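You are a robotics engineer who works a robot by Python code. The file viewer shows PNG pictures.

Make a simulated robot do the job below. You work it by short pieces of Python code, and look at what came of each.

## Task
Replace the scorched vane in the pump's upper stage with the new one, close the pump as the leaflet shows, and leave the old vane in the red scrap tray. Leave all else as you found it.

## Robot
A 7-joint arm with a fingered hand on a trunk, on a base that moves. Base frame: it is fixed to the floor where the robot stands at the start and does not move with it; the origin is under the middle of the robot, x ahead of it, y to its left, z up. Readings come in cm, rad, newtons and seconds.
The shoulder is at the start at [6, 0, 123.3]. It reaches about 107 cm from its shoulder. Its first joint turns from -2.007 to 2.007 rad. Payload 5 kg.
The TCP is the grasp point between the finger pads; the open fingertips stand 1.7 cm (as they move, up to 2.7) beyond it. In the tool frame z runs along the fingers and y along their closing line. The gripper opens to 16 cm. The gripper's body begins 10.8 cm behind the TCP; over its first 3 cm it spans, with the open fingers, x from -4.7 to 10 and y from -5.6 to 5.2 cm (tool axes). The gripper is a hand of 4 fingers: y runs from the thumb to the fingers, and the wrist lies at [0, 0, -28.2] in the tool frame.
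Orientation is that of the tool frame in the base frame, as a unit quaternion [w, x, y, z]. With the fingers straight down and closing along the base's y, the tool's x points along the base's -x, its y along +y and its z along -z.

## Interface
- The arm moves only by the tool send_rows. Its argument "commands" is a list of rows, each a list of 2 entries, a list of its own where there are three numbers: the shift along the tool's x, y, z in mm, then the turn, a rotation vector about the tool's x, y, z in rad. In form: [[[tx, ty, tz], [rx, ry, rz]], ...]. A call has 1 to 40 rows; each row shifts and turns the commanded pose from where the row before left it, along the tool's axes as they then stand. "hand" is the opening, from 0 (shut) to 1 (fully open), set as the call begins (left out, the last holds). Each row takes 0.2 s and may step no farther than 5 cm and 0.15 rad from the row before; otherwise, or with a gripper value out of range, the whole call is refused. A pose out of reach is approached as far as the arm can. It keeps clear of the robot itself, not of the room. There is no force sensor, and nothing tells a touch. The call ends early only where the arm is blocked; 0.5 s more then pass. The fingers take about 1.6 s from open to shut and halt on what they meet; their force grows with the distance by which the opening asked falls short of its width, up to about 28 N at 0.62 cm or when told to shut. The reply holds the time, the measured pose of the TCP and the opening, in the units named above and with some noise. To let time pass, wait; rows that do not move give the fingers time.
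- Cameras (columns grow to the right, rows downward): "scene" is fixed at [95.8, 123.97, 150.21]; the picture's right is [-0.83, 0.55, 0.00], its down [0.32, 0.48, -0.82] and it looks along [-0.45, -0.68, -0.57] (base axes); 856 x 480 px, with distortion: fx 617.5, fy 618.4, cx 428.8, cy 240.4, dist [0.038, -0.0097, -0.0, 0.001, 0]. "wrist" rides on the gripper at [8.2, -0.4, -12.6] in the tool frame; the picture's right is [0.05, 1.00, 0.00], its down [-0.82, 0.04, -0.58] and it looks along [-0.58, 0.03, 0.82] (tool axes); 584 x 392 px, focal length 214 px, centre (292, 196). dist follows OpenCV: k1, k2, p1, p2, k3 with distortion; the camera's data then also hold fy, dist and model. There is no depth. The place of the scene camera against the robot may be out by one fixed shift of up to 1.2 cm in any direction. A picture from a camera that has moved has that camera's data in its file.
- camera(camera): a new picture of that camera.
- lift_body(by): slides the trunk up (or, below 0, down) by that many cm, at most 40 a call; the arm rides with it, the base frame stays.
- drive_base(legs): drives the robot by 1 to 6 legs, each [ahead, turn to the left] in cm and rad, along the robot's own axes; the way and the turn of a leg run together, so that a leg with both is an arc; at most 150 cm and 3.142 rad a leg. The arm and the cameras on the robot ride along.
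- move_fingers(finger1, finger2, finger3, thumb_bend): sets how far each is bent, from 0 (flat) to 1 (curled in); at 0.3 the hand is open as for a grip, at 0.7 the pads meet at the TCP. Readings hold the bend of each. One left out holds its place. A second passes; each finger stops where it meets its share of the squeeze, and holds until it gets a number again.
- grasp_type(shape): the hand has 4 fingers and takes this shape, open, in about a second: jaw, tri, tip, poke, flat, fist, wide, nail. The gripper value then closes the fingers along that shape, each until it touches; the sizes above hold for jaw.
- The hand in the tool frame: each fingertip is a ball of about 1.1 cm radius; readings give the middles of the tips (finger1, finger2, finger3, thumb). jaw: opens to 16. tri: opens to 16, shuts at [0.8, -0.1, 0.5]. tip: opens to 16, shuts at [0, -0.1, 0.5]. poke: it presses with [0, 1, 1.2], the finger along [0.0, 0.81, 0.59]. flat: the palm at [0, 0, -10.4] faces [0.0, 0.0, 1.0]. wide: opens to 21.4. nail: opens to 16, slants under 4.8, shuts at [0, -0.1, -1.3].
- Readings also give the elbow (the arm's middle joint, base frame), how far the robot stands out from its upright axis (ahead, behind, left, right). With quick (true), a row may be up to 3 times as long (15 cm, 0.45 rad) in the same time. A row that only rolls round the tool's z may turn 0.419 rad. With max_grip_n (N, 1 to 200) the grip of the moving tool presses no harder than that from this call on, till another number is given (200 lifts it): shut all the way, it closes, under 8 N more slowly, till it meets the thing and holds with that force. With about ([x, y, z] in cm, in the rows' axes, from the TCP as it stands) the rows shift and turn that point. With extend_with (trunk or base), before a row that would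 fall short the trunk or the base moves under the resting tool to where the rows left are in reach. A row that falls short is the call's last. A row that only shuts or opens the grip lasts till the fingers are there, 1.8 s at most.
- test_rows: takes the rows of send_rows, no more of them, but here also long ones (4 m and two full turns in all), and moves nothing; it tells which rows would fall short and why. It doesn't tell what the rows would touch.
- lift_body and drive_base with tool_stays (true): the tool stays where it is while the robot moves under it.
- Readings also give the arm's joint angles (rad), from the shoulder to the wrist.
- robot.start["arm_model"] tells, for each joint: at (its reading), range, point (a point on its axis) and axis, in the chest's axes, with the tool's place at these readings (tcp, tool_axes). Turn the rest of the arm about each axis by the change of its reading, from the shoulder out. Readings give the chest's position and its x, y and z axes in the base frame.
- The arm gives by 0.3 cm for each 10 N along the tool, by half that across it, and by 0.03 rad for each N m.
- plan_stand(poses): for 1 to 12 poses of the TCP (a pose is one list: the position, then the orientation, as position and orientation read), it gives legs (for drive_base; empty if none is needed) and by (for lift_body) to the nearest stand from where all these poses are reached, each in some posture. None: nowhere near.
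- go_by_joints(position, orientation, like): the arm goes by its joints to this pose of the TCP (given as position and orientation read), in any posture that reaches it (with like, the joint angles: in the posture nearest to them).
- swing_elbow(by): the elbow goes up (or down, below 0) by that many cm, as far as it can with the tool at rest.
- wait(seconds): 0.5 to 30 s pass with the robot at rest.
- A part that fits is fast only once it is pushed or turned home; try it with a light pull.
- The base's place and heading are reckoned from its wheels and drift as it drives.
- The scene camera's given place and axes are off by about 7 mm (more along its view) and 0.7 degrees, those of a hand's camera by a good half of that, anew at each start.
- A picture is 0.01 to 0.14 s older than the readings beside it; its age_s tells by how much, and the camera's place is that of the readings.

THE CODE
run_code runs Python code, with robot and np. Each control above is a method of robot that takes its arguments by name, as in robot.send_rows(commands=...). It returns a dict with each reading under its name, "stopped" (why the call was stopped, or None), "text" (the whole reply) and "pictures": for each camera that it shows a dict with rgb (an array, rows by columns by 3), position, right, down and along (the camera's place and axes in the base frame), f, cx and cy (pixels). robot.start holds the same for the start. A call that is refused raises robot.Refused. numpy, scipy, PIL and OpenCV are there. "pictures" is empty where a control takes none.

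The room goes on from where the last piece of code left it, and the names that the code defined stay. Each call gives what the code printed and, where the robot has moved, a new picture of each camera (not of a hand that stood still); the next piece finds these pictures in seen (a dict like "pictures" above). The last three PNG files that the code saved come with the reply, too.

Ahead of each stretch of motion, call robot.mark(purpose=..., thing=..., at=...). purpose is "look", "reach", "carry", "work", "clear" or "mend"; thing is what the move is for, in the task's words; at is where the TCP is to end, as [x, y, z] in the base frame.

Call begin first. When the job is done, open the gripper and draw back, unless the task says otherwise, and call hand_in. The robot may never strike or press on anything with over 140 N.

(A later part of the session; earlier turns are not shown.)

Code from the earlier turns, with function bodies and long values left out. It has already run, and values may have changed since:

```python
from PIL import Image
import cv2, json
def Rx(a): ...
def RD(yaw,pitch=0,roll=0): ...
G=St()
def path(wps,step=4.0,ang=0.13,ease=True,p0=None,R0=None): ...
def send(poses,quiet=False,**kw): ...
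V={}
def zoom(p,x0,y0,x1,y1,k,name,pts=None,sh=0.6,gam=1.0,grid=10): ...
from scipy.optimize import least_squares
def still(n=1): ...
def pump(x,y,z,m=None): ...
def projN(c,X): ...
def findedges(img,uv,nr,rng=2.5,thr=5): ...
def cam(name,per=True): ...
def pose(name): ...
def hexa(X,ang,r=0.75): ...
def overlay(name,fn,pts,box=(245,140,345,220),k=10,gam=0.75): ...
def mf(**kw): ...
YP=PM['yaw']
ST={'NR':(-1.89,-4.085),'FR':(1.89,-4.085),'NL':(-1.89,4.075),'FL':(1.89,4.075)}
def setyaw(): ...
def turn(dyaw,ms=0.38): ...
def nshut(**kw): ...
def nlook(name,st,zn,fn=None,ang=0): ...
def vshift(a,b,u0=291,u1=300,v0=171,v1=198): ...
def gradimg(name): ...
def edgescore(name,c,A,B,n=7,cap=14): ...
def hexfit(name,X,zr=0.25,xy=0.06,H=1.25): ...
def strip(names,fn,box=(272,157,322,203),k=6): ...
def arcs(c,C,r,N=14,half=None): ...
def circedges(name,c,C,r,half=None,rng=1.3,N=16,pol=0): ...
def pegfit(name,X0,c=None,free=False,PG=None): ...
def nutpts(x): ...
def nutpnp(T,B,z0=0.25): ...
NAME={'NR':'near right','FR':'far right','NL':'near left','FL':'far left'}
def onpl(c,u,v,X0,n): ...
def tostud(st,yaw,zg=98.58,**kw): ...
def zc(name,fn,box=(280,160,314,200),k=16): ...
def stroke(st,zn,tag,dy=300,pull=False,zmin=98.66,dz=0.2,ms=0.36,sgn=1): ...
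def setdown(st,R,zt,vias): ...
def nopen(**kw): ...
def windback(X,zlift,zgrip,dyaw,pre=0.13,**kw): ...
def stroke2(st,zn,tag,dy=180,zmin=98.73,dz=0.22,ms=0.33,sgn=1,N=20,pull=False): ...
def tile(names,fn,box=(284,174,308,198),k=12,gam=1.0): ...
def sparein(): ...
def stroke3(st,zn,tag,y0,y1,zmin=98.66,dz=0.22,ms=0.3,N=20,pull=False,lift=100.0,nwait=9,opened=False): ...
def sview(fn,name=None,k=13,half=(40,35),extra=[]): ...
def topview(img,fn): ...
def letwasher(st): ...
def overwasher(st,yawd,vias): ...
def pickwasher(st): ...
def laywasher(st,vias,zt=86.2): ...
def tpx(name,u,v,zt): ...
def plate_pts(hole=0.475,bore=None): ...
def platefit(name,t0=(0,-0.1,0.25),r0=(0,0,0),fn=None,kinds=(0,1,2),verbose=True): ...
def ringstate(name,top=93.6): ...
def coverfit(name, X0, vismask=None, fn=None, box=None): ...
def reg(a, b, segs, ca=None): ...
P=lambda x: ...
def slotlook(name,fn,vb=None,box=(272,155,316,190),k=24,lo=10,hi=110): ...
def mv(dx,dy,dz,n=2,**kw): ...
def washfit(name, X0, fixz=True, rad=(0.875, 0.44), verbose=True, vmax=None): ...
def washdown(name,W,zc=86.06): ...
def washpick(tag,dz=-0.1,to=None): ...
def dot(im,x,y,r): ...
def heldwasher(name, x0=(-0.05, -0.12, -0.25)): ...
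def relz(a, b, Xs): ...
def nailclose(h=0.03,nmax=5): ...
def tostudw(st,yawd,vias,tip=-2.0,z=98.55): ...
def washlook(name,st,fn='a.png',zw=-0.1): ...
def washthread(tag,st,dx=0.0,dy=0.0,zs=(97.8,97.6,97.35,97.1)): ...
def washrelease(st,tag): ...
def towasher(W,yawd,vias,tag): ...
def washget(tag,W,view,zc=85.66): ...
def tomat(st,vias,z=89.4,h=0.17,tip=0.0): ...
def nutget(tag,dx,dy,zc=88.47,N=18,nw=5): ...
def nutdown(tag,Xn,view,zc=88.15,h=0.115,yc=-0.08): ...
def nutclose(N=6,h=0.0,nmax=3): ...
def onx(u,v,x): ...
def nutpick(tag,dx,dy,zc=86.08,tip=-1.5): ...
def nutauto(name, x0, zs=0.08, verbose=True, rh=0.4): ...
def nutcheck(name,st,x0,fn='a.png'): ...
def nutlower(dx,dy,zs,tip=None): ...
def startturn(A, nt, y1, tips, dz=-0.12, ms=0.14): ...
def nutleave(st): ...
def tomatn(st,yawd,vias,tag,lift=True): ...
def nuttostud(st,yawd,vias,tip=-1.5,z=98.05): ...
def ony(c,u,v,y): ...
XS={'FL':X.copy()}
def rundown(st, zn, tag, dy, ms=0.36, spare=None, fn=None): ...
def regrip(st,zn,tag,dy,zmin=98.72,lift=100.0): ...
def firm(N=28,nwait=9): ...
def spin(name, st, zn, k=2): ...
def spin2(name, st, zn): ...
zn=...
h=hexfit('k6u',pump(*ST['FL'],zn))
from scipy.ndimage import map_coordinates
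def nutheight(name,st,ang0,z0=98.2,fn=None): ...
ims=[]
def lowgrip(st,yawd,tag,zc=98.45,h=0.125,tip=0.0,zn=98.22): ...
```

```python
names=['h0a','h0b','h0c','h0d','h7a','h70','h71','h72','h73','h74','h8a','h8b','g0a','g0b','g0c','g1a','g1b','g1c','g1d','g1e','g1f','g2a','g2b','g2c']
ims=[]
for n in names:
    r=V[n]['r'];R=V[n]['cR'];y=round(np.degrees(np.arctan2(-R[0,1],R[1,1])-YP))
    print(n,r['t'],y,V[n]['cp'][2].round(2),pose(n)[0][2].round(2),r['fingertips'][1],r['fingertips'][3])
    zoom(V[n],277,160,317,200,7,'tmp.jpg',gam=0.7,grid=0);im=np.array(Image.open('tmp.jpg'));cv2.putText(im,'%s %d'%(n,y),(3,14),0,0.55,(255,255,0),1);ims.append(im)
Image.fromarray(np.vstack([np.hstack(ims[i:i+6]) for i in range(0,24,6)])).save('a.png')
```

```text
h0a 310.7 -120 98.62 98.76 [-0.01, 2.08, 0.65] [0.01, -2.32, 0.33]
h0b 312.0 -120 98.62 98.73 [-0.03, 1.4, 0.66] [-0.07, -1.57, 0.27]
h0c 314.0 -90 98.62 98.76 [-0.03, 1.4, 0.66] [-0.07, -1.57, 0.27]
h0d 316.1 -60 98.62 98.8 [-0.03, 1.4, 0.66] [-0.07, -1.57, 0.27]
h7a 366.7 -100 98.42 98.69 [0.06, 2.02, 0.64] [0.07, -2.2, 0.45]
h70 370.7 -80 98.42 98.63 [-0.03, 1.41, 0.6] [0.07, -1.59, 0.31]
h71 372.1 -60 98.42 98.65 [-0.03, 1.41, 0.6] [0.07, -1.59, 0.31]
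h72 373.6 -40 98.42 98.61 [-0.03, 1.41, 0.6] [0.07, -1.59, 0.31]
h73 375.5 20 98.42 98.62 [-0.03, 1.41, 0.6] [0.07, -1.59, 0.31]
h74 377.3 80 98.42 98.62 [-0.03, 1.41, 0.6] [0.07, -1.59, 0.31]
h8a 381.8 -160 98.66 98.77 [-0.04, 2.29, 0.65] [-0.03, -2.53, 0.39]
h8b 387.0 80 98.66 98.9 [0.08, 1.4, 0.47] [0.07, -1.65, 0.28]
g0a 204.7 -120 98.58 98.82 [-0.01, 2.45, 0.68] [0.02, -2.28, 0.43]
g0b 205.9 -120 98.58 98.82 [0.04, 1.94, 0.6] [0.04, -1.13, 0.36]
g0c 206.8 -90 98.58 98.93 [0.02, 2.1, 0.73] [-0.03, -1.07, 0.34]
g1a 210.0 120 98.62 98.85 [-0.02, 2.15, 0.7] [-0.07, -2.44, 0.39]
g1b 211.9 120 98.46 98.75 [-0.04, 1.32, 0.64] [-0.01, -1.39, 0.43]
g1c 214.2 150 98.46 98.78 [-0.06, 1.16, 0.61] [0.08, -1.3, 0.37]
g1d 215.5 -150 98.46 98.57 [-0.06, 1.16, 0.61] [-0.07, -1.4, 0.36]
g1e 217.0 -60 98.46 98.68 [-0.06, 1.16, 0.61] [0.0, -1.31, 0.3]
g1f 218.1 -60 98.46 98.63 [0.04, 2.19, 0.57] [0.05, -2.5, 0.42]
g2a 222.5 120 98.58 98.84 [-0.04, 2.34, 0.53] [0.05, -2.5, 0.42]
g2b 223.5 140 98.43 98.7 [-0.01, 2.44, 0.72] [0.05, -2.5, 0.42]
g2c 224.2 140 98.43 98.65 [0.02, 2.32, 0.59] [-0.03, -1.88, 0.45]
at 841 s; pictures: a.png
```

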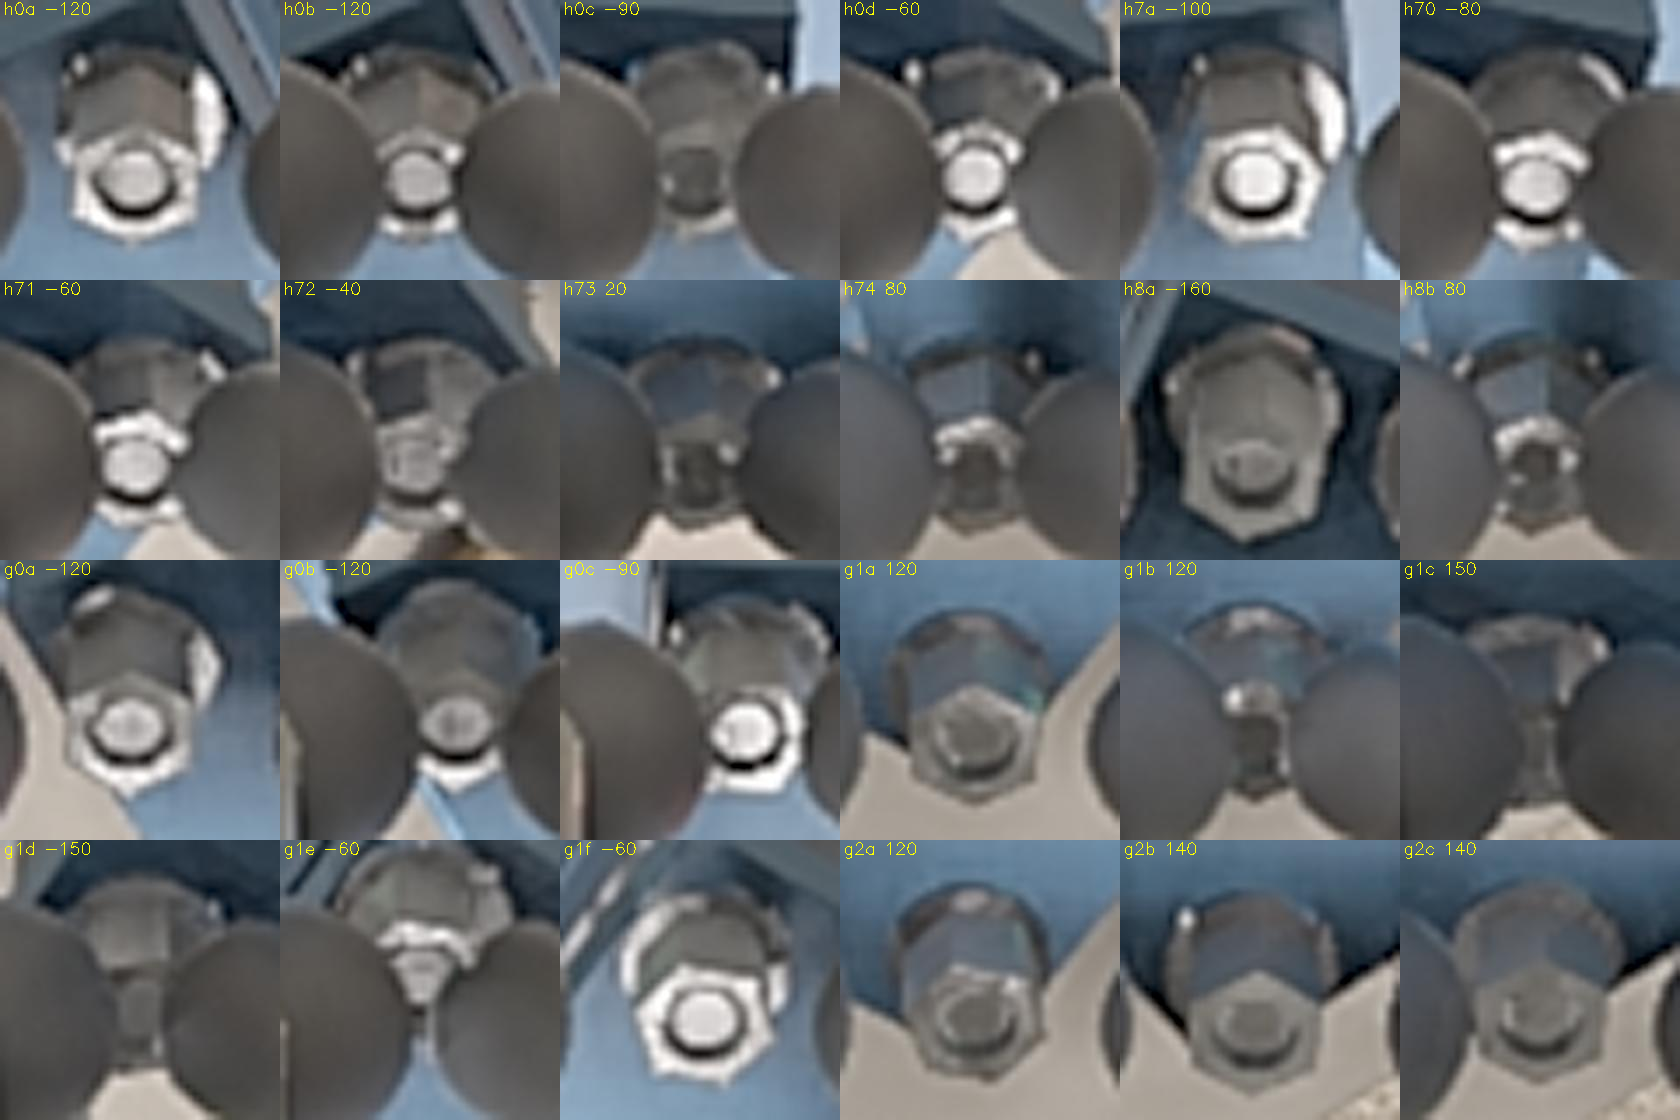

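```python
def nutheight(name,st,ang0,z0=98.2,fn=None,d0=0.12):
    c=cam(name);img=V[name]['rgbf'].mean(2);X0=pump(*ST[st],z0)
    o=c['position']-X0;e=o[:2]/np.linalg.norm(o[:2]);k=o[2]/np.linalg.norm(o[:2])
    def edge(P,Nn,rng):
        # brightest-to-darker step going outward
        s=np.linspace(-rng,rng,41);X=P[:,None]+Nn[:,None]*s[None,:,None];uv=projN(c,X.reshape(-1,3))
        I=map_coordinates(img,[uv[:,1],uv[:,0]],order=3).reshape(len(P),-1);g=-np.gradient(I,axis=1);j=g.argmax(1);ok=(j>1)&(j<39)&(g.max(1)>0.25*np.median(g.max(1)))
        w=np.clip(g-0.5*g.max(1)[:,None],0,None)*(np.abs(np.arange(41)[None]-j[:,None])<12);return P+Nn*((w*s).sum(1)/(w.sum(1)+1e-9))[:,None],ok
    x=np.array([0,0,np.radians(ang0),0.62]);t=np.array([-.2,-.1,0,.1,.2]);pp=[]
    for it in range(3):
        an=np.repeat(YP+x[2]+np.pi/6+np.arange(6)*np.pi/3,5);Nn=np.c_[np.cos(an),np.sin(an),0*an];Tt=np.c_[-Nn[:,1],Nn[:,0],0*an]
        Q,ok=edge(X0+[x[0],x[1],0]+Nn*x[3]+Tt*np.tile(t,6)[:,None],Nn,0.12);a0=an-x[2]
        x=least_squares(lambda y:(((Q[:,:2]-X0[:2]-y[:2])*np.c_[np.cos(a0+y[2]),np.sin(a0+y[2])]).sum(1)-y[3])[ok],x,loss='soft_l1',f_scale=0.015).x
    pp+=[tuple(p) for p in projN(c,Q[ok])]
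    y=np.r_[x[:2]+e*d0/k,0.3];an=np.linspace(0,2*np.pi,24,endpoint=False);Nn=np.c_[np.cos(an),np.sin(an),0*an]
    for it in range(3):
        Q,ok=edge(X0+[y[0],y[1],0]+Nn*y[2],Nn,0.1)
        y=least_squares(lambda w:(np.linalg.norm(Q[:,:2]-X0[:2]-w[:2],axis=1)-w[2])[ok],y,loss='soft_l1',f_scale=0.015).x
    pp+=[tuple(p) for p in projN(c,Q[ok])]
    print(name,'nut top',round(z0-x[:2]@e*k,3),'hex',round(np.degrees(x[2]),1),round(x[3],3),'stud below nut top',round((y[:2]-x[:2])@e*k,3),'r',round(y[2],3))
    if fn: zoom(V[name],278,155,316,198,7,fn,pp,gam=1.3,grid=0)
ims=[]
for n,st,a0 in(('h0a','FL',3),('g0a','NL',0),('h7a','FL',3),('k6u','FL',-13),('k6a','FL',-13),('f0a','FR',0)):
    nutheight(n,st,a0,fn='tmp.jpg');ims.append(np.array(Image.open('tmp.jpg')))
Image.fromarray(np.hstack(ims)).save('a.png')
```

```text
h0a nut top 98.199 hex 2.0 0.611 stud below nut top 0.089 r 0.305
g0a nut top 98.187 hex 1.1 0.613 stud below nut top 0.083 r 0.311
h7a nut top 98.205 hex 4.4 0.62 stud below nut top 0.114 r 0.306
k6u nut top 98.211 hex -12.7 0.618 stud below nut top 0.12 r 0.317
k6a nut top 98.193 hex -14.6 0.611 stud below nut top 0.082 r 0.304
f0a nut top 98.111 hex 0.9 0.6 stud below nut top 0.035 r 0.301
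at 841 s; pictures: a.png
```

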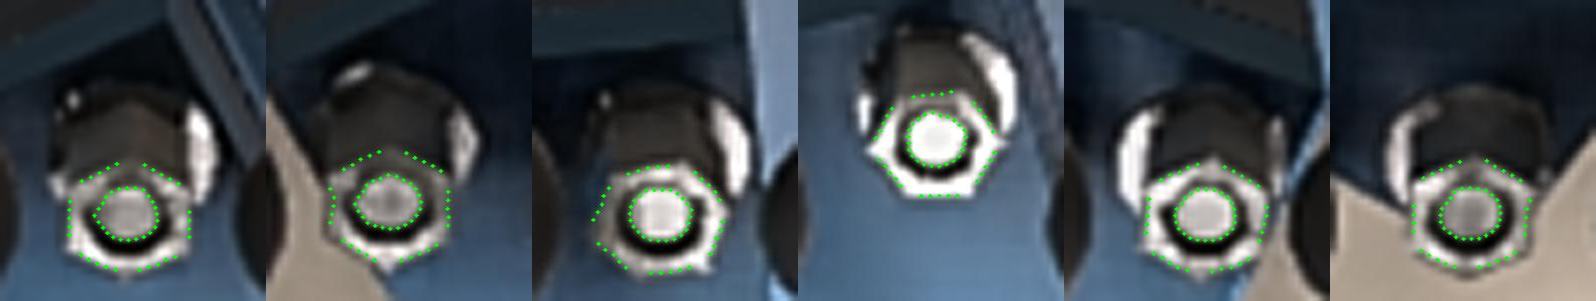

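```python
def tonut(st,yawd,vias,zn,tag,h=0.155):
    XS[st]=pump(*ST[st],0)-np.array([-0.06,0.04,0]);X=XS[st];yt=YP+np.radians(yawd);R=RD(yt);y0=G.yaw
    robot.mark(purpose='reach',thing=NAME[st]+' nut',at=[float(x) for x in X+[0,0,zn+0.2]])
    pl=path([(pump(*v[:3]),RD(y0+(yt-y0)*v[3])) for v in vias]+[(X+[0,0,100.7],R)],step=2.0,ang=0.145)+[(X+[0,0,z],R) for z in(99.9,zn+0.55,zn+0.2)]
    send(pl,hand=h,max_grip_n=20);G.yaw=yt
    nlook(tag,st,zn);h=hexfit(tag,pump(*ST[st],zn));print(h)
    overlay(tag,'a.png',hexa(pump(*ST[st],h[2]),np.radians(h[1])),box=(268,155,326,208),k=12,gam=0.6)
robot.mark(purpose='clear',thing='far left nut',at=[float(x) for x in G.p+[0,0,2]])
p0=G.p.copy();send([(p0+[0,0,1.0],G.R),(p0+[0,0,2.0],G.R)],quiet=True)
zn=98.73
tonut('NR',70,[(1.2,2.4,101.4,0.1),(-0.9,-2.0,101.5,0.45),(-1.8,-3.9,101.4,0.85)],zn,'j0a')
```

```text
t 846.7 pos [42.69, 41.83, 98.91] cmd [42.795 41.855 98.93 ] w 2.49 stopped None q [-0.272, 0.775, 0.78, 1.756, -0.956, 1.056, -1.904]
 rot err [-0.007 -0.001 -0.002] tips [[2.98, 12.54, -1.53], [-0.04, 2.31, 0.66], [-2.99, 12.37, -1.32], [-0.02, -2.5, 0.38]] chest [0.15, 0.06, 123.38]
j0a t 846.7 stud in tool [ 0.027 -0.07   0.23 ] act-cmd [-0.123  0.079  0.031] tips [-0.04, 2.31, 0.66] [-0.02, -2.5, 0.38]
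[ 4.18  9.   98.78  0.06  0.  ]
at 847 s; pictures: scene, wrist, a.png
```

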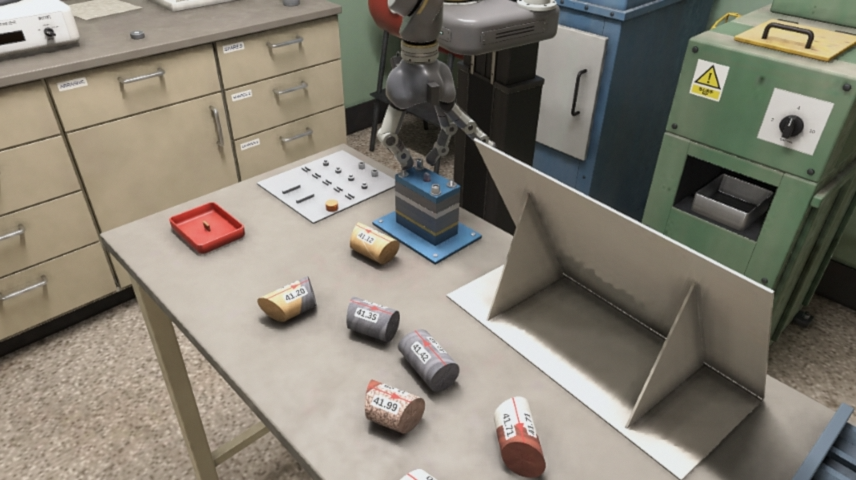

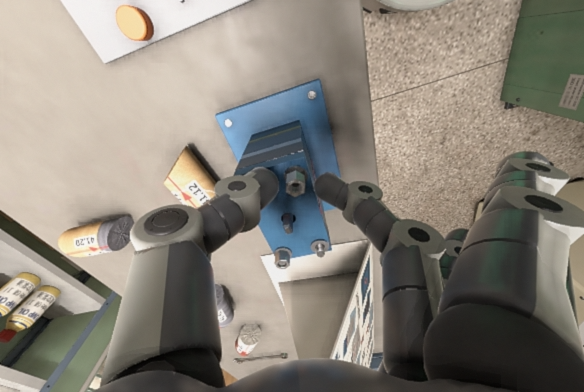

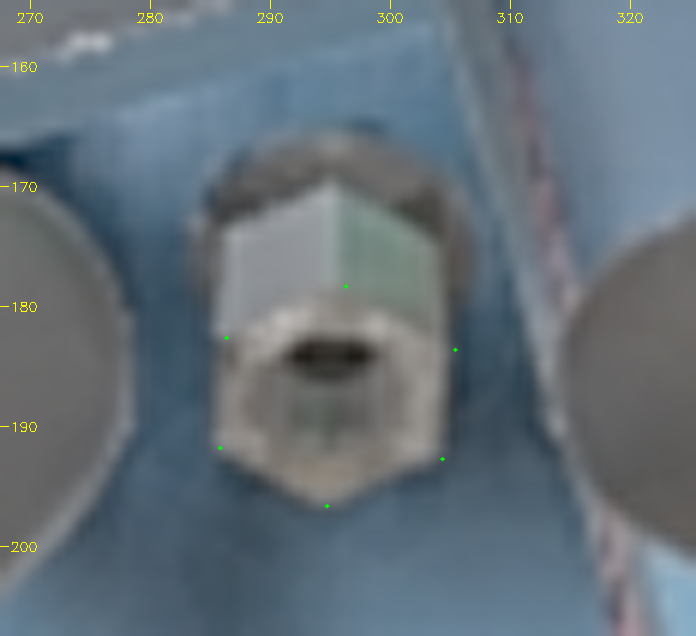

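```python
XS['NR']=XS['NR']+np.array([0.05,-0.03,0])
zn=98.72
for i in(0,1,2):
    zn=rundown('NR',zn,'j%db'%i,300,spare=0 if i==0 else None)
    h=regrip('NR',zn,'j%da'%(i+1),300,zmin=98.8)
strip(['j0a','j1a','j2a','j3a','j0b','j1b','j2b','k5a'],'a.png',box=(272,157,322,203),k=8)
```

```text
j0b t 851.5 stud in tool [-0.006  0.062  0.369] act-cmd [-0.014  0.083  0.055] tips [0.07, 1.63, 0.82] [0.02, -1.6, 0.29]
j1a t 856.0 stud in tool [-0.013  0.048  0.358] act-cmd [-0.064  0.049  0.158] tips [-0.04, 2.21, 0.65] [0.01, -2.49, 0.36]
  hex [ 4.566 12.    98.666  0.     0.   ] zn 98.62 yaw 70
j1b t 861.0 stud in tool [-0.043 -0.099  0.471] act-cmd [-0.138 -0.035  0.167] tips [-0.02, 1.21, 0.58] [-0.05, -1.7, 0.55]
j2a t 865.5 stud in tool [-0.053  0.07   0.261] act-cmd [-0.05   0.005 -0.028] tips [-0.05, 2.22, 0.57] [-0.03, -2.37, 0.39]
  hex [ 4.661 12.    98.562  0.     0.   ] zn 98.51 yaw 70
j2b t 870.5 stud in tool [-0.056 -0.095  0.446] act-cmd [-0.126 -0.039  0.053] tips [0.0, 1.21, 0.74] [-0.08, -1.67, 0.29]
j3a t 875.2 stud in tool [-0.007 -0.027  0.431] act-cmd [-0.136  0.069  0.038] tips [0.02, 2.2, 0.77] [0.04, -2.51, 0.42]
  hex [ 4.029 21.    98.457  0.     0.   ] zn 98.41 yaw 70
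at 875 s; pictures: scene, wrist, a.png
```

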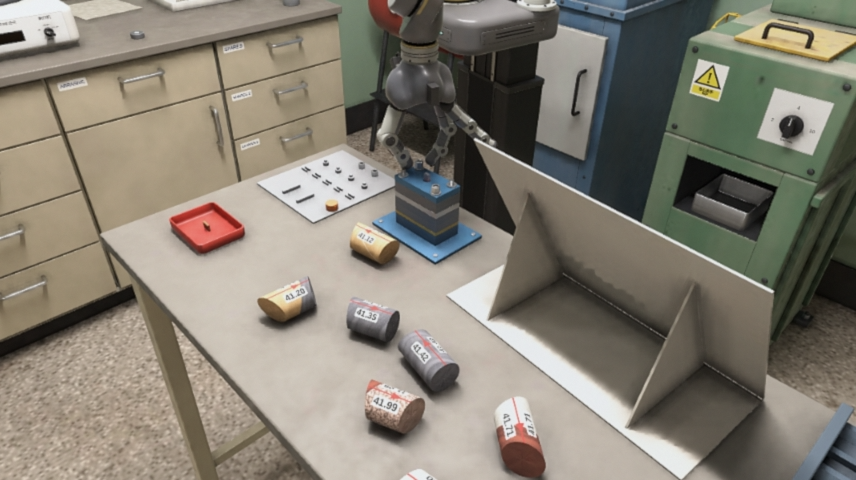

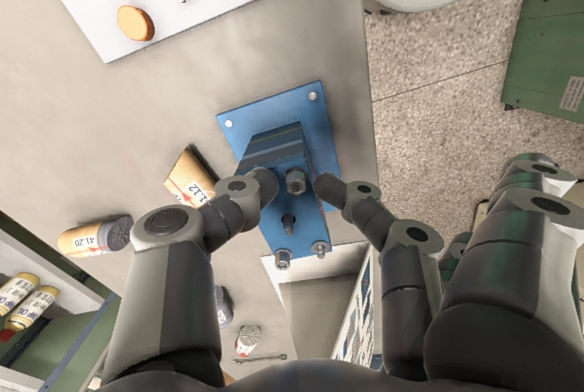

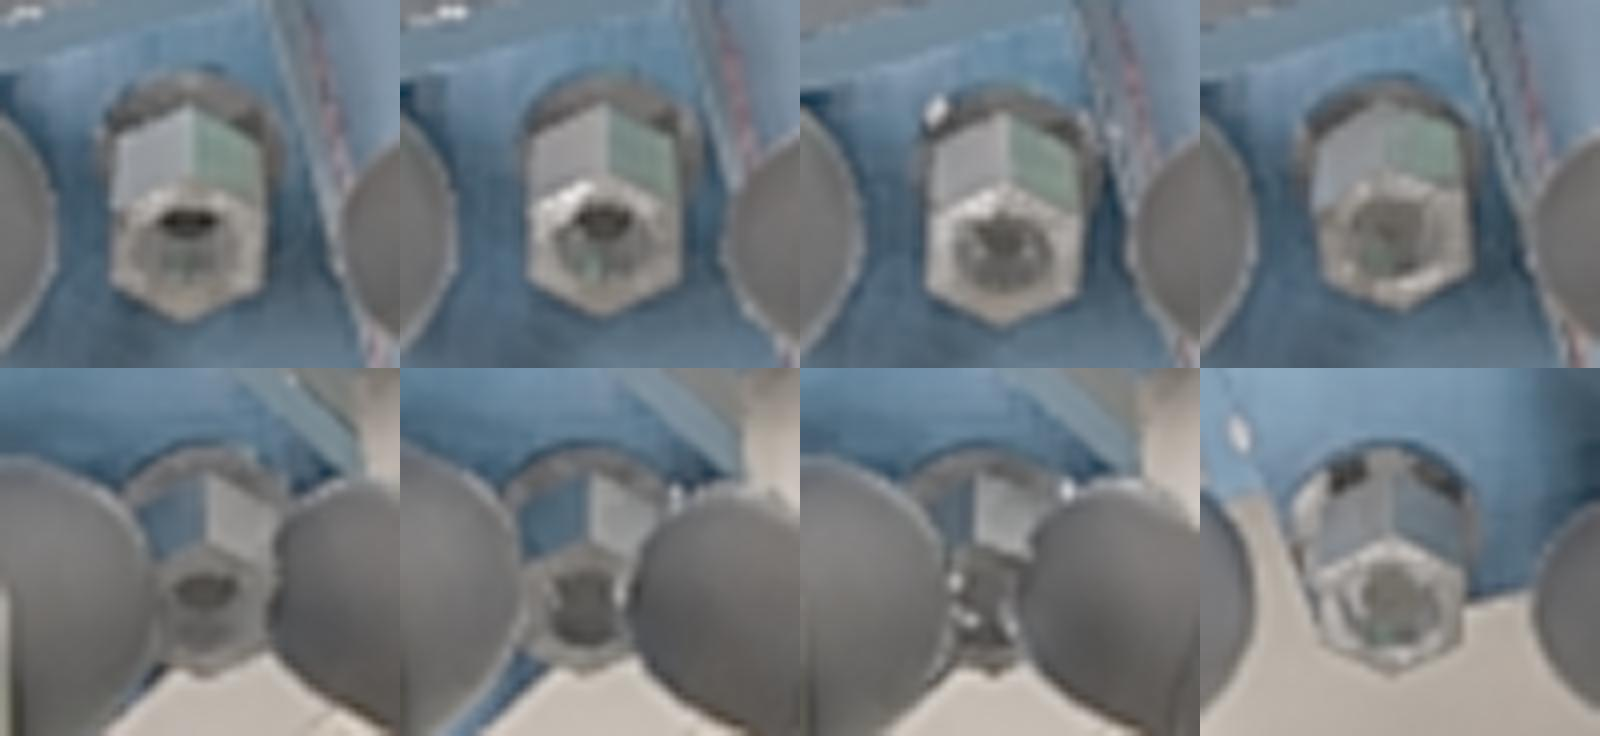

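```python
robot.mark(purpose='work',thing='near right nut',at=[float(x) for x in G.p+[0,0,-0.1]])
turn(np.radians(8),0.15)
send([(G.p+[0,0,-0.1],G.R)]*1,hand=0.0,max_grip_n=20,quiet=True)
send(still(3),quiet=True);print(G.last['t'],G.last['gripper_width'],G.last['fingertips'],G.last['position'])
assert G.last['gripper_width']>0.85
r=mf(finger1=0,finger3=0);print(r['fingertips'])
nlook('j3g','NR',zn)
turn(-np.radians(200),0.25);zn-=0.07;nlook('j30','NR',zn);spin2('j30','NR',zn)
strip(['j3a','j3g','j30'],'a.png',box=(275,160,319,200),k=11)
```

```text
877.8 0.75 [[3.01, 10.34, -0.05], [-0.04, 1.26, 0.61], [-2.99, 10.59, 0.01], [0.07, -1.48, 0.38]] [42.78, 42.02, 98.59]
Traceback (most recent call last):
  File "code247", line 5, in <module>
    assert G.last['gripper_width']>0.85
           ^^^^^^^^^^^^^^^^^^^^^^^^^^^^
AssertionError
at 878 s; pictures: scene, wrist
```

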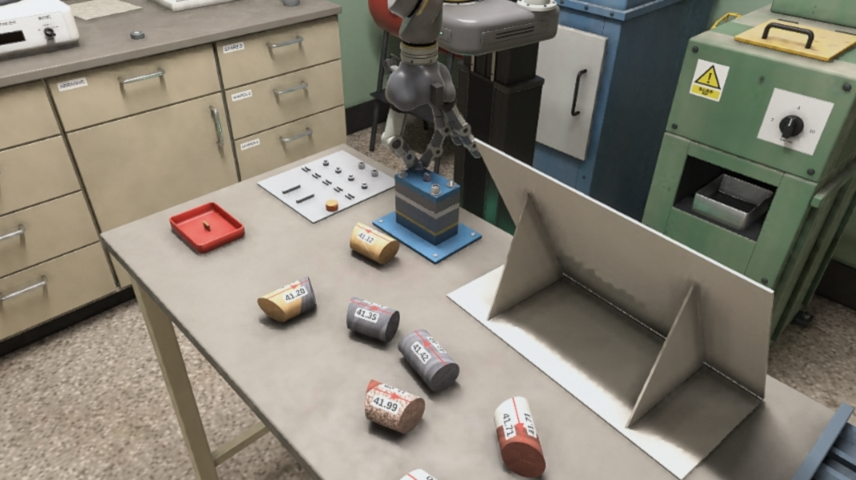

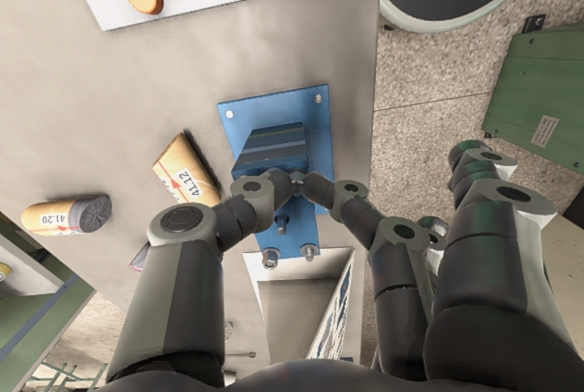

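```python
r=mf(finger1=0,finger3=0);print(r['fingertips'],r['position'])
nlook('j3g','NR',zn)
assert pose('j3g')[0][2]<98.95
turn(-np.radians(200),0.25);zn-=0.07;nlook('j30','NR',zn);spin2('j30','NR',zn)
strip(['j3a','j3g','j30'],'a.png',box=(275,160,319,200),k=11)
```

```text
[[2.97, 12.54, -1.46], [-0.04, 1.26, 0.61], [-3.06, 11.9, -0.91], [0.07, -1.48, 0.38]] [42.78, 42.02, 98.59]
j3g t 878.7 stud in tool [-0.011  0.023  0.254] act-cmd [-0.087  0.058 -0.039] tips [-0.04, 1.26, 0.61] [0.07, -1.48, 0.38]
j30 t 882.1 stud in tool [-0.15   0.001  0.272] act-cmd [-0.053  0.212 -0.092] tips [0.01, 1.14, 0.46] [0.02, -1.41, 0.36]
    j30 yaw -122 lag -2 [ 2.45  2.    0.06 -0.06  0.1 ]
at 882 s; pictures: scene, wrist, a.png
```

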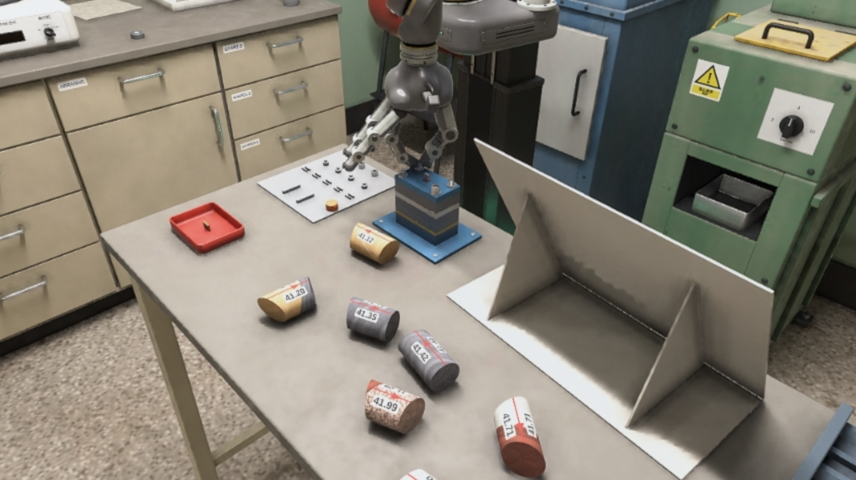

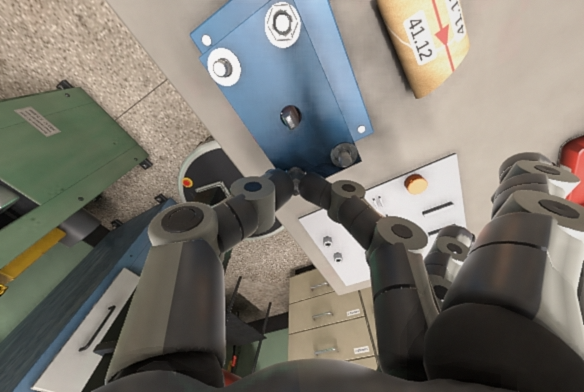

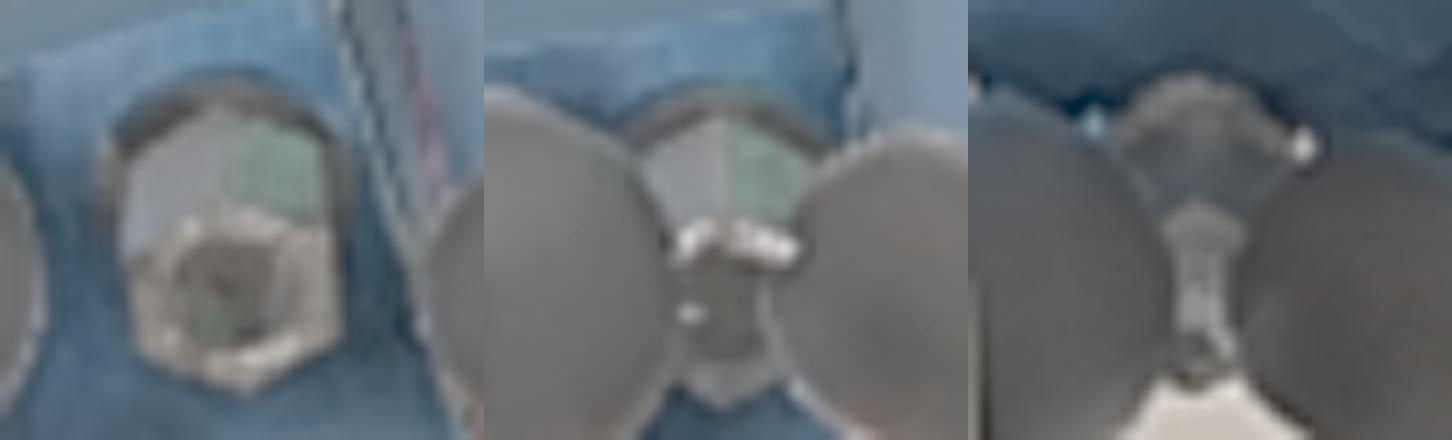

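```python
ns=['j30']
for i in range(3):
    turn(-np.radians(35),0.16);zn-=0.012;n='j3%d'%(i+1);ns.append(n);nlook(n,'NR',zn);lag=spin2(n,'NR',zn)
    if abs(lag)>17 or pose(n)[0][2]>98.95: break
strip(ns,'a.png',box=(277,160,317,200),k=10)
```

```text
j31 t 883.5 stud in tool [-0.078 -0.046  0.344] act-cmd [-0.019  0.076 -0.031] tips [0.01, 1.14, 0.46] [0.02, -1.41, 0.36]
    j31 yaw -157 lag 0 [ 3.34  0.    0.   -0.06  0.1 ]
j32 t 884.7 stud in tool [-0.044 -0.054  0.311] act-cmd [-0.066  0.014 -0.076] tips [0.01, 1.14, 0.46] [0.02, -1.41, 0.36]
    j32 yaw -192 lag 4 [ 3.29 -4.   -0.06  0.    0.1 ]
j33 t 886.0 stud in tool [-0.026 -0.042  0.384] act-cmd [-0.112  0.02  -0.014] tips [0.01, 1.14, 0.46] [0.02, -1.41, 0.36]
    j33 yaw -227 lag 8 [ 3.75 -8.   -0.06  0.    0.  ]
at 886 s; pictures: scene, wrist, a.png
```

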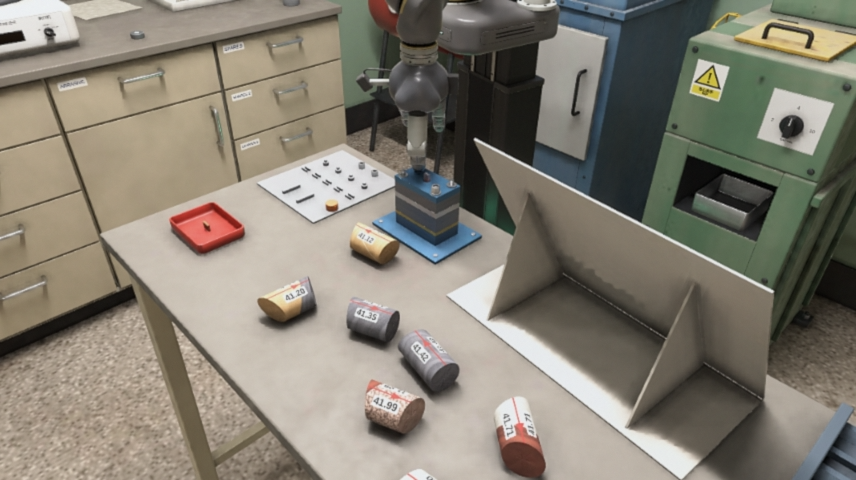

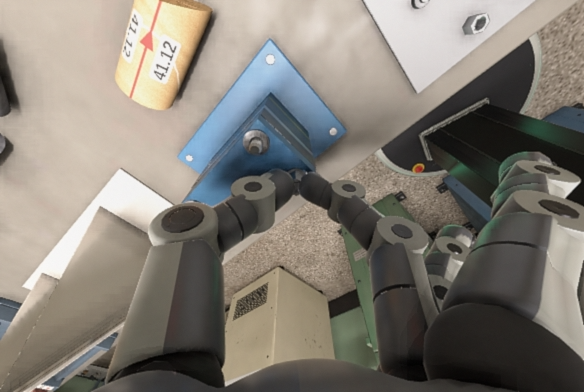

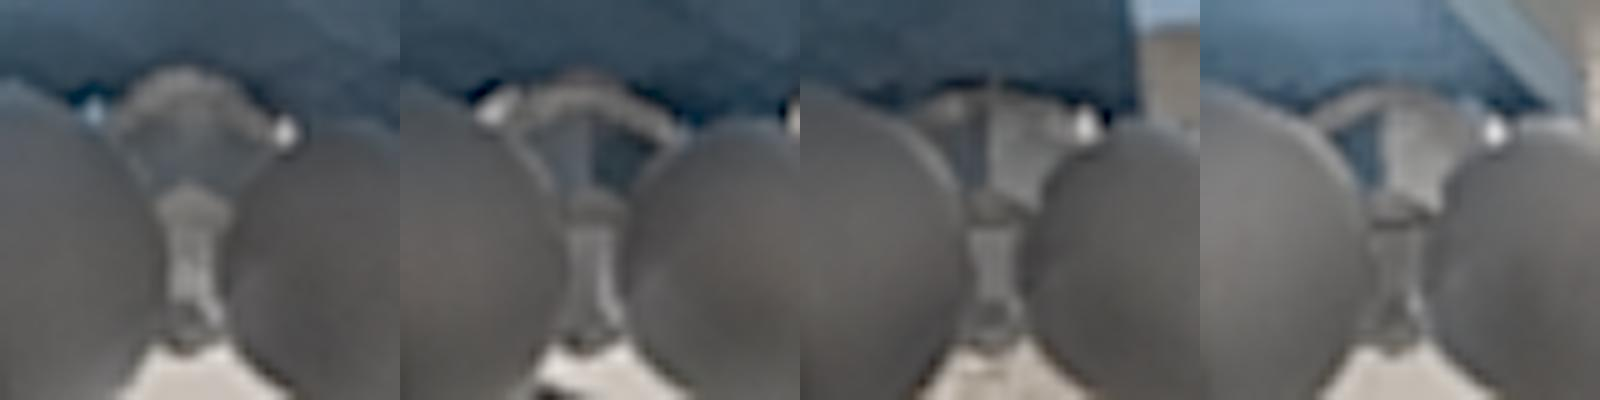

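```python
print(G.last["joints allow a turn about the tool's z of"],G.last['joint angles'])
t=robot.test_rows(commands=[[[0,0,0],[0,0,0.11]]]*5);print(t['text'])
```

```text
[1.745, -6.283] [-1.134, 0.653, -0.372, 1.759, 0.079, 0.923, 2.574]
every row is in reach
fingertips at the last pose, as now bent (base frame): [[32.2, 34.5, 100.3], [41.7, 41.5, 98.2], [30.6, 40.3, 99.7], [44.1, 42.4, 98.4]]
at 886 s; pictures: scene, wrist
```

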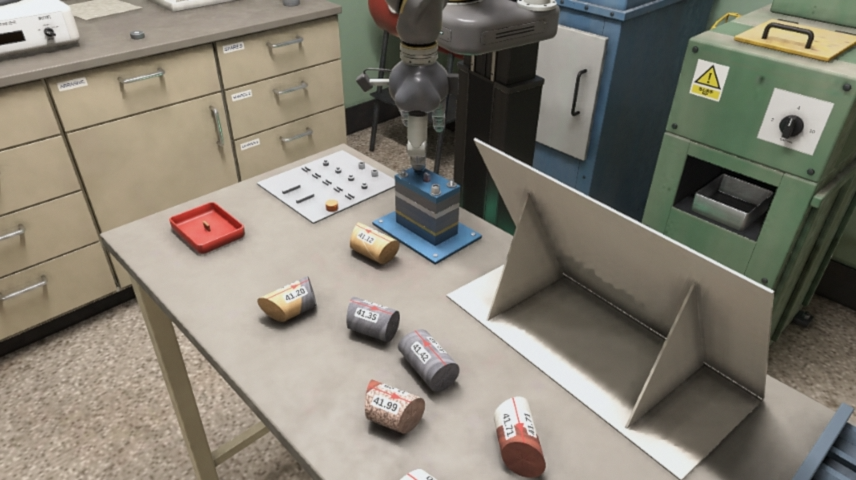

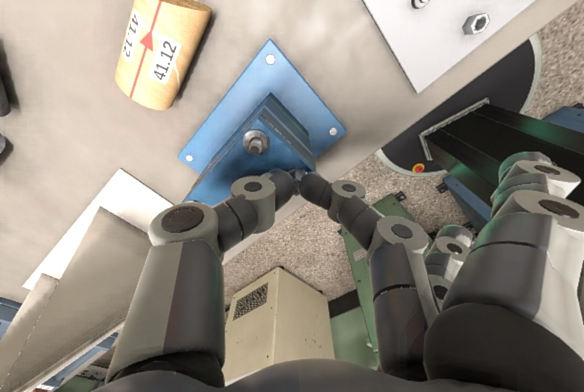

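```python
ns=['j33']
for i in range(2):
    turn(-np.radians(22),0.11);n='j3%d'%(i+4);ns.append(n);nlook(n,'NR',zn);lag=spin2(n,'NR',zn)
    if abs(lag)>19 or pose(n)[0][2]>98.95: break
print(G.last['joint angles'])
strip(ns,'a.png',box=(277,160,317,200),k=11)
```

```text
j34 t 887.3 stud in tool [-0.002 -0.048  0.367] act-cmd [-0.148  0.044 -0.032] tips [0.02, 1.23, 0.62] [0.02, -1.41, 0.36]
    j34 yaw -249 lag 8 [ 2.86 -8.   -0.06  0.    0.1 ]
j35 t 888.8 stud in tool [-0.01  -0.029  0.505] act-cmd [-0.135  0.056  0.107] tips [0.02, 1.23, 0.62] [-0.01, -1.28, 0.35]
    j35 yaw -271 lag 14 [  2.15 -14.    -0.06   0.06   0.  ]
[-1.485, 0.82, -0.867, 1.758, 0.468, 1.1, 2.976]
at 889 s; pictures: scene, wrist, a.png
```

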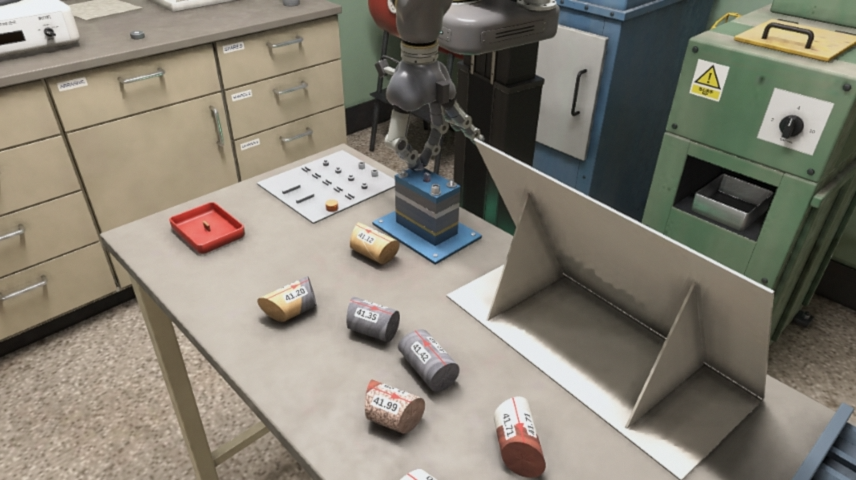

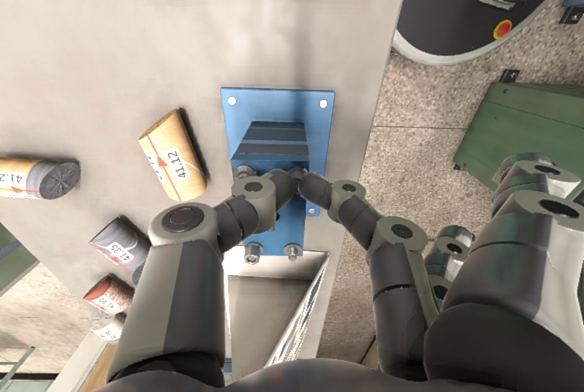

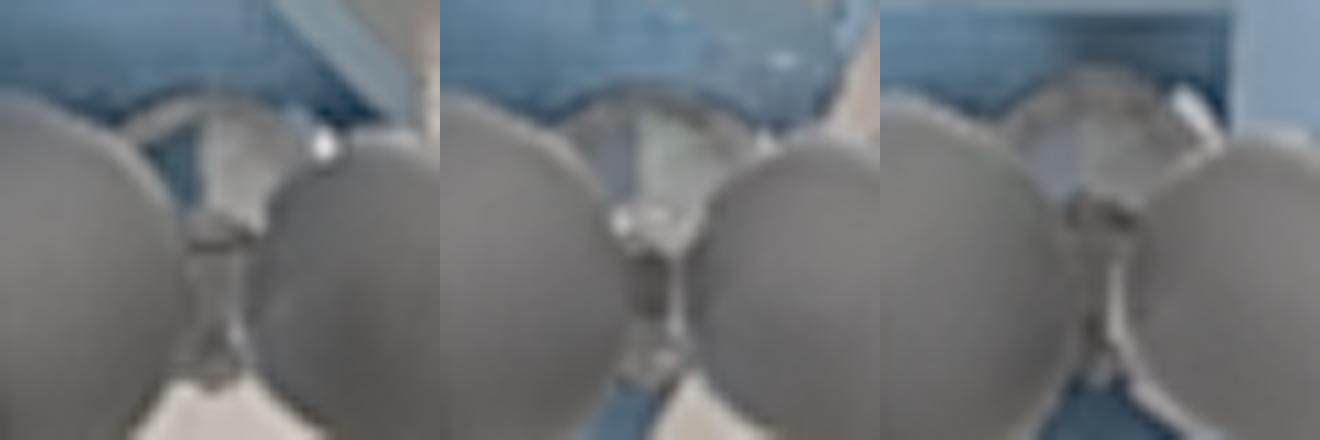

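```python
mf(finger2=0.655,thumb_bend=0.67)
windback(XS['NR'],99.8,99.2,np.radians(78),max_grip_n=20)
send([(XS['NR']+[0,0,z],G.R) for z in(98.8,98.55)],quiet=True)
nlook('j4a','NR',98.22);h=hexfit('j4a',pump(*ST['NR'],98.22));print(h,round(np.degrees(G.yaw-YP)))
overlay('j4a','a.png',hexa(pump(*ST['NR'],h[2]),np.radians(h[1])),box=(268,155,326,208),k=12,gam=0.6)
```

```text
j4a t 892.6 stud in tool [-0.094  0.102  0.439] act-cmd [-0.008  0.167  0.109] tips [0.0, 2.06, 0.66] [0.04, -1.83, 0.44]
[  4.175 -27.     98.27    0.      0.06 ] -193
at 893 s; pictures: scene, wrist, a.png
```

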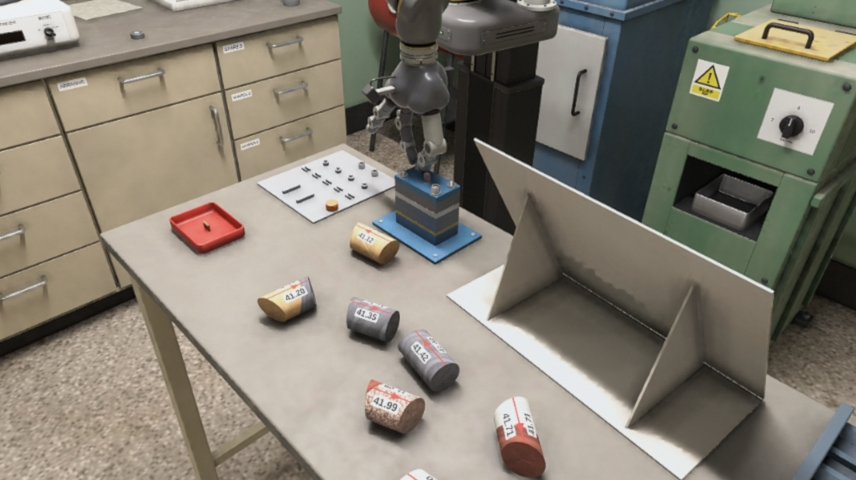

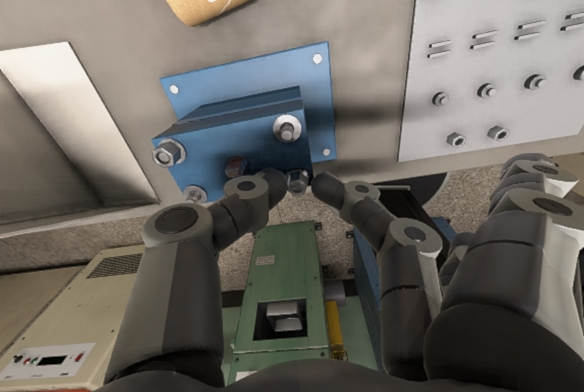

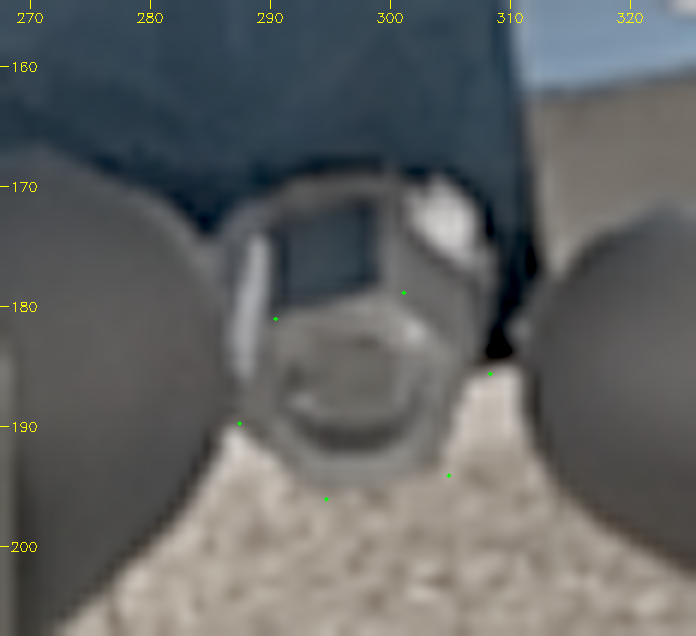

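```python
def snuggrip(st,tag,N=20,spare=0):
    send([(G.p+[0,0,-0.02],G.R)],hand=0.0,max_grip_n=N,quiet=True)
    send(still(3),quiet=True);r=G.last;print(r['t'],r['gripper_width'],r['fingertips'],r['position'])
    assert r['position'][2]<98.95 and r['gripper_width']>0.55
    r=mf(finger1=spare,finger3=spare)
    nlook(tag,st,98.22);spin2(tag,st,98.22)
def snugturn(st,tag,n,step=22,lim=22):
    ns=[]
    for i in range(n):
        turn(-np.radians(step),0.11);nm='%s%d'%(tag,i);ns.append(nm);nlook(nm,st,98.21);lag=spin2(nm,st,98.21)
        if abs(lag)>lim or pose(nm)[0][2]>98.95: break
    return ns
turn(-np.radians(10),0.12)
snuggrip('NR','j4g')
ns=snugturn('NR','j4',2)
strip(['j4g']+ns,'a.png',box=(277,160,317,200),k=11)
```

```text
895.5 0.28 [[3.03, 10.51, -0.06], [0.12, 1.05, 0.61], [-3.01, 10.42, -0.01], [0.0, -1.24, 0.41]] [42.81, 41.91, 98.68]
Traceback (most recent call last):
  File "code253", line 14, in <module>
    snuggrip('NR','j4g')
    ~~~~~~~~^^^^^^^^^^^^
  File "code253", line 4, in snuggrip
    assert r['position'][2]<98.95 and r['gripper_width']>0.55
           ^^^^^^^^^^^^^^^^^^^^^^^^^^^^^^^^^^^^^^^^^^^^^^^^^^
AssertionError
at 895 s; pictures: scene, wrist
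```

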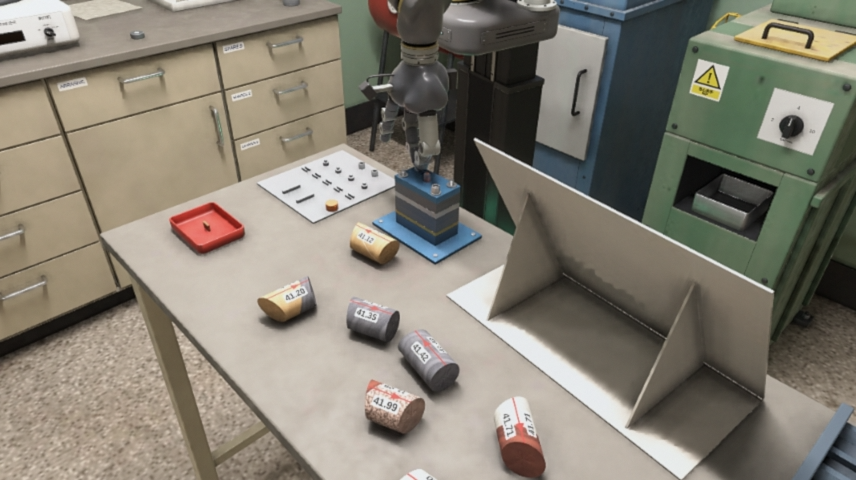

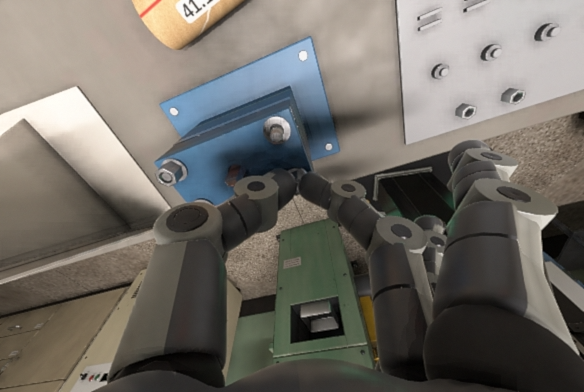

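```python
r=mf(finger1=0,finger3=0)
nlook('j4g','NR',98.22);spin2('j4g','NR',98.22)
assert pose('j4g')[0][2]<98.95
ns=snugturn('NR','j4',2,step=20)
strip(['j4g']+ns,'a.png',box=(277,160,317,200),k=11)
```

```text
j4g t 896.4 stud in tool [-0.062  0.002  0.436] act-cmd [-0.047  0.06   0.125] tips [0.12, 1.05, 0.61] [0.0, -1.24, 0.41]
    j4g yaw -203 lag 2 [ 3.21 -2.   -0.06  0.    0.  ]
j40 t 897.7 stud in tool [-0.025  0.002  0.441] act-cmd [-0.087  0.06   0.121] tips [0.12, 1.05, 0.61] [0.0, -1.24, 0.41]
    j40 yaw -223 lag 8 [ 3.2  -8.   -0.06  0.    0.  ]
j41 t 898.9 stud in tool [-0.123  0.05   0.468] act-cmd [0.006 0.004 0.147] tips [-0.07, 1.21, 0.61] [0.0, -1.24, 0.41]
    j41 yaw -243 lag 14 [  3.03 -14.    -0.06  -0.06   0.  ]
at 899 s; pictures: scene, wrist, a.png
```

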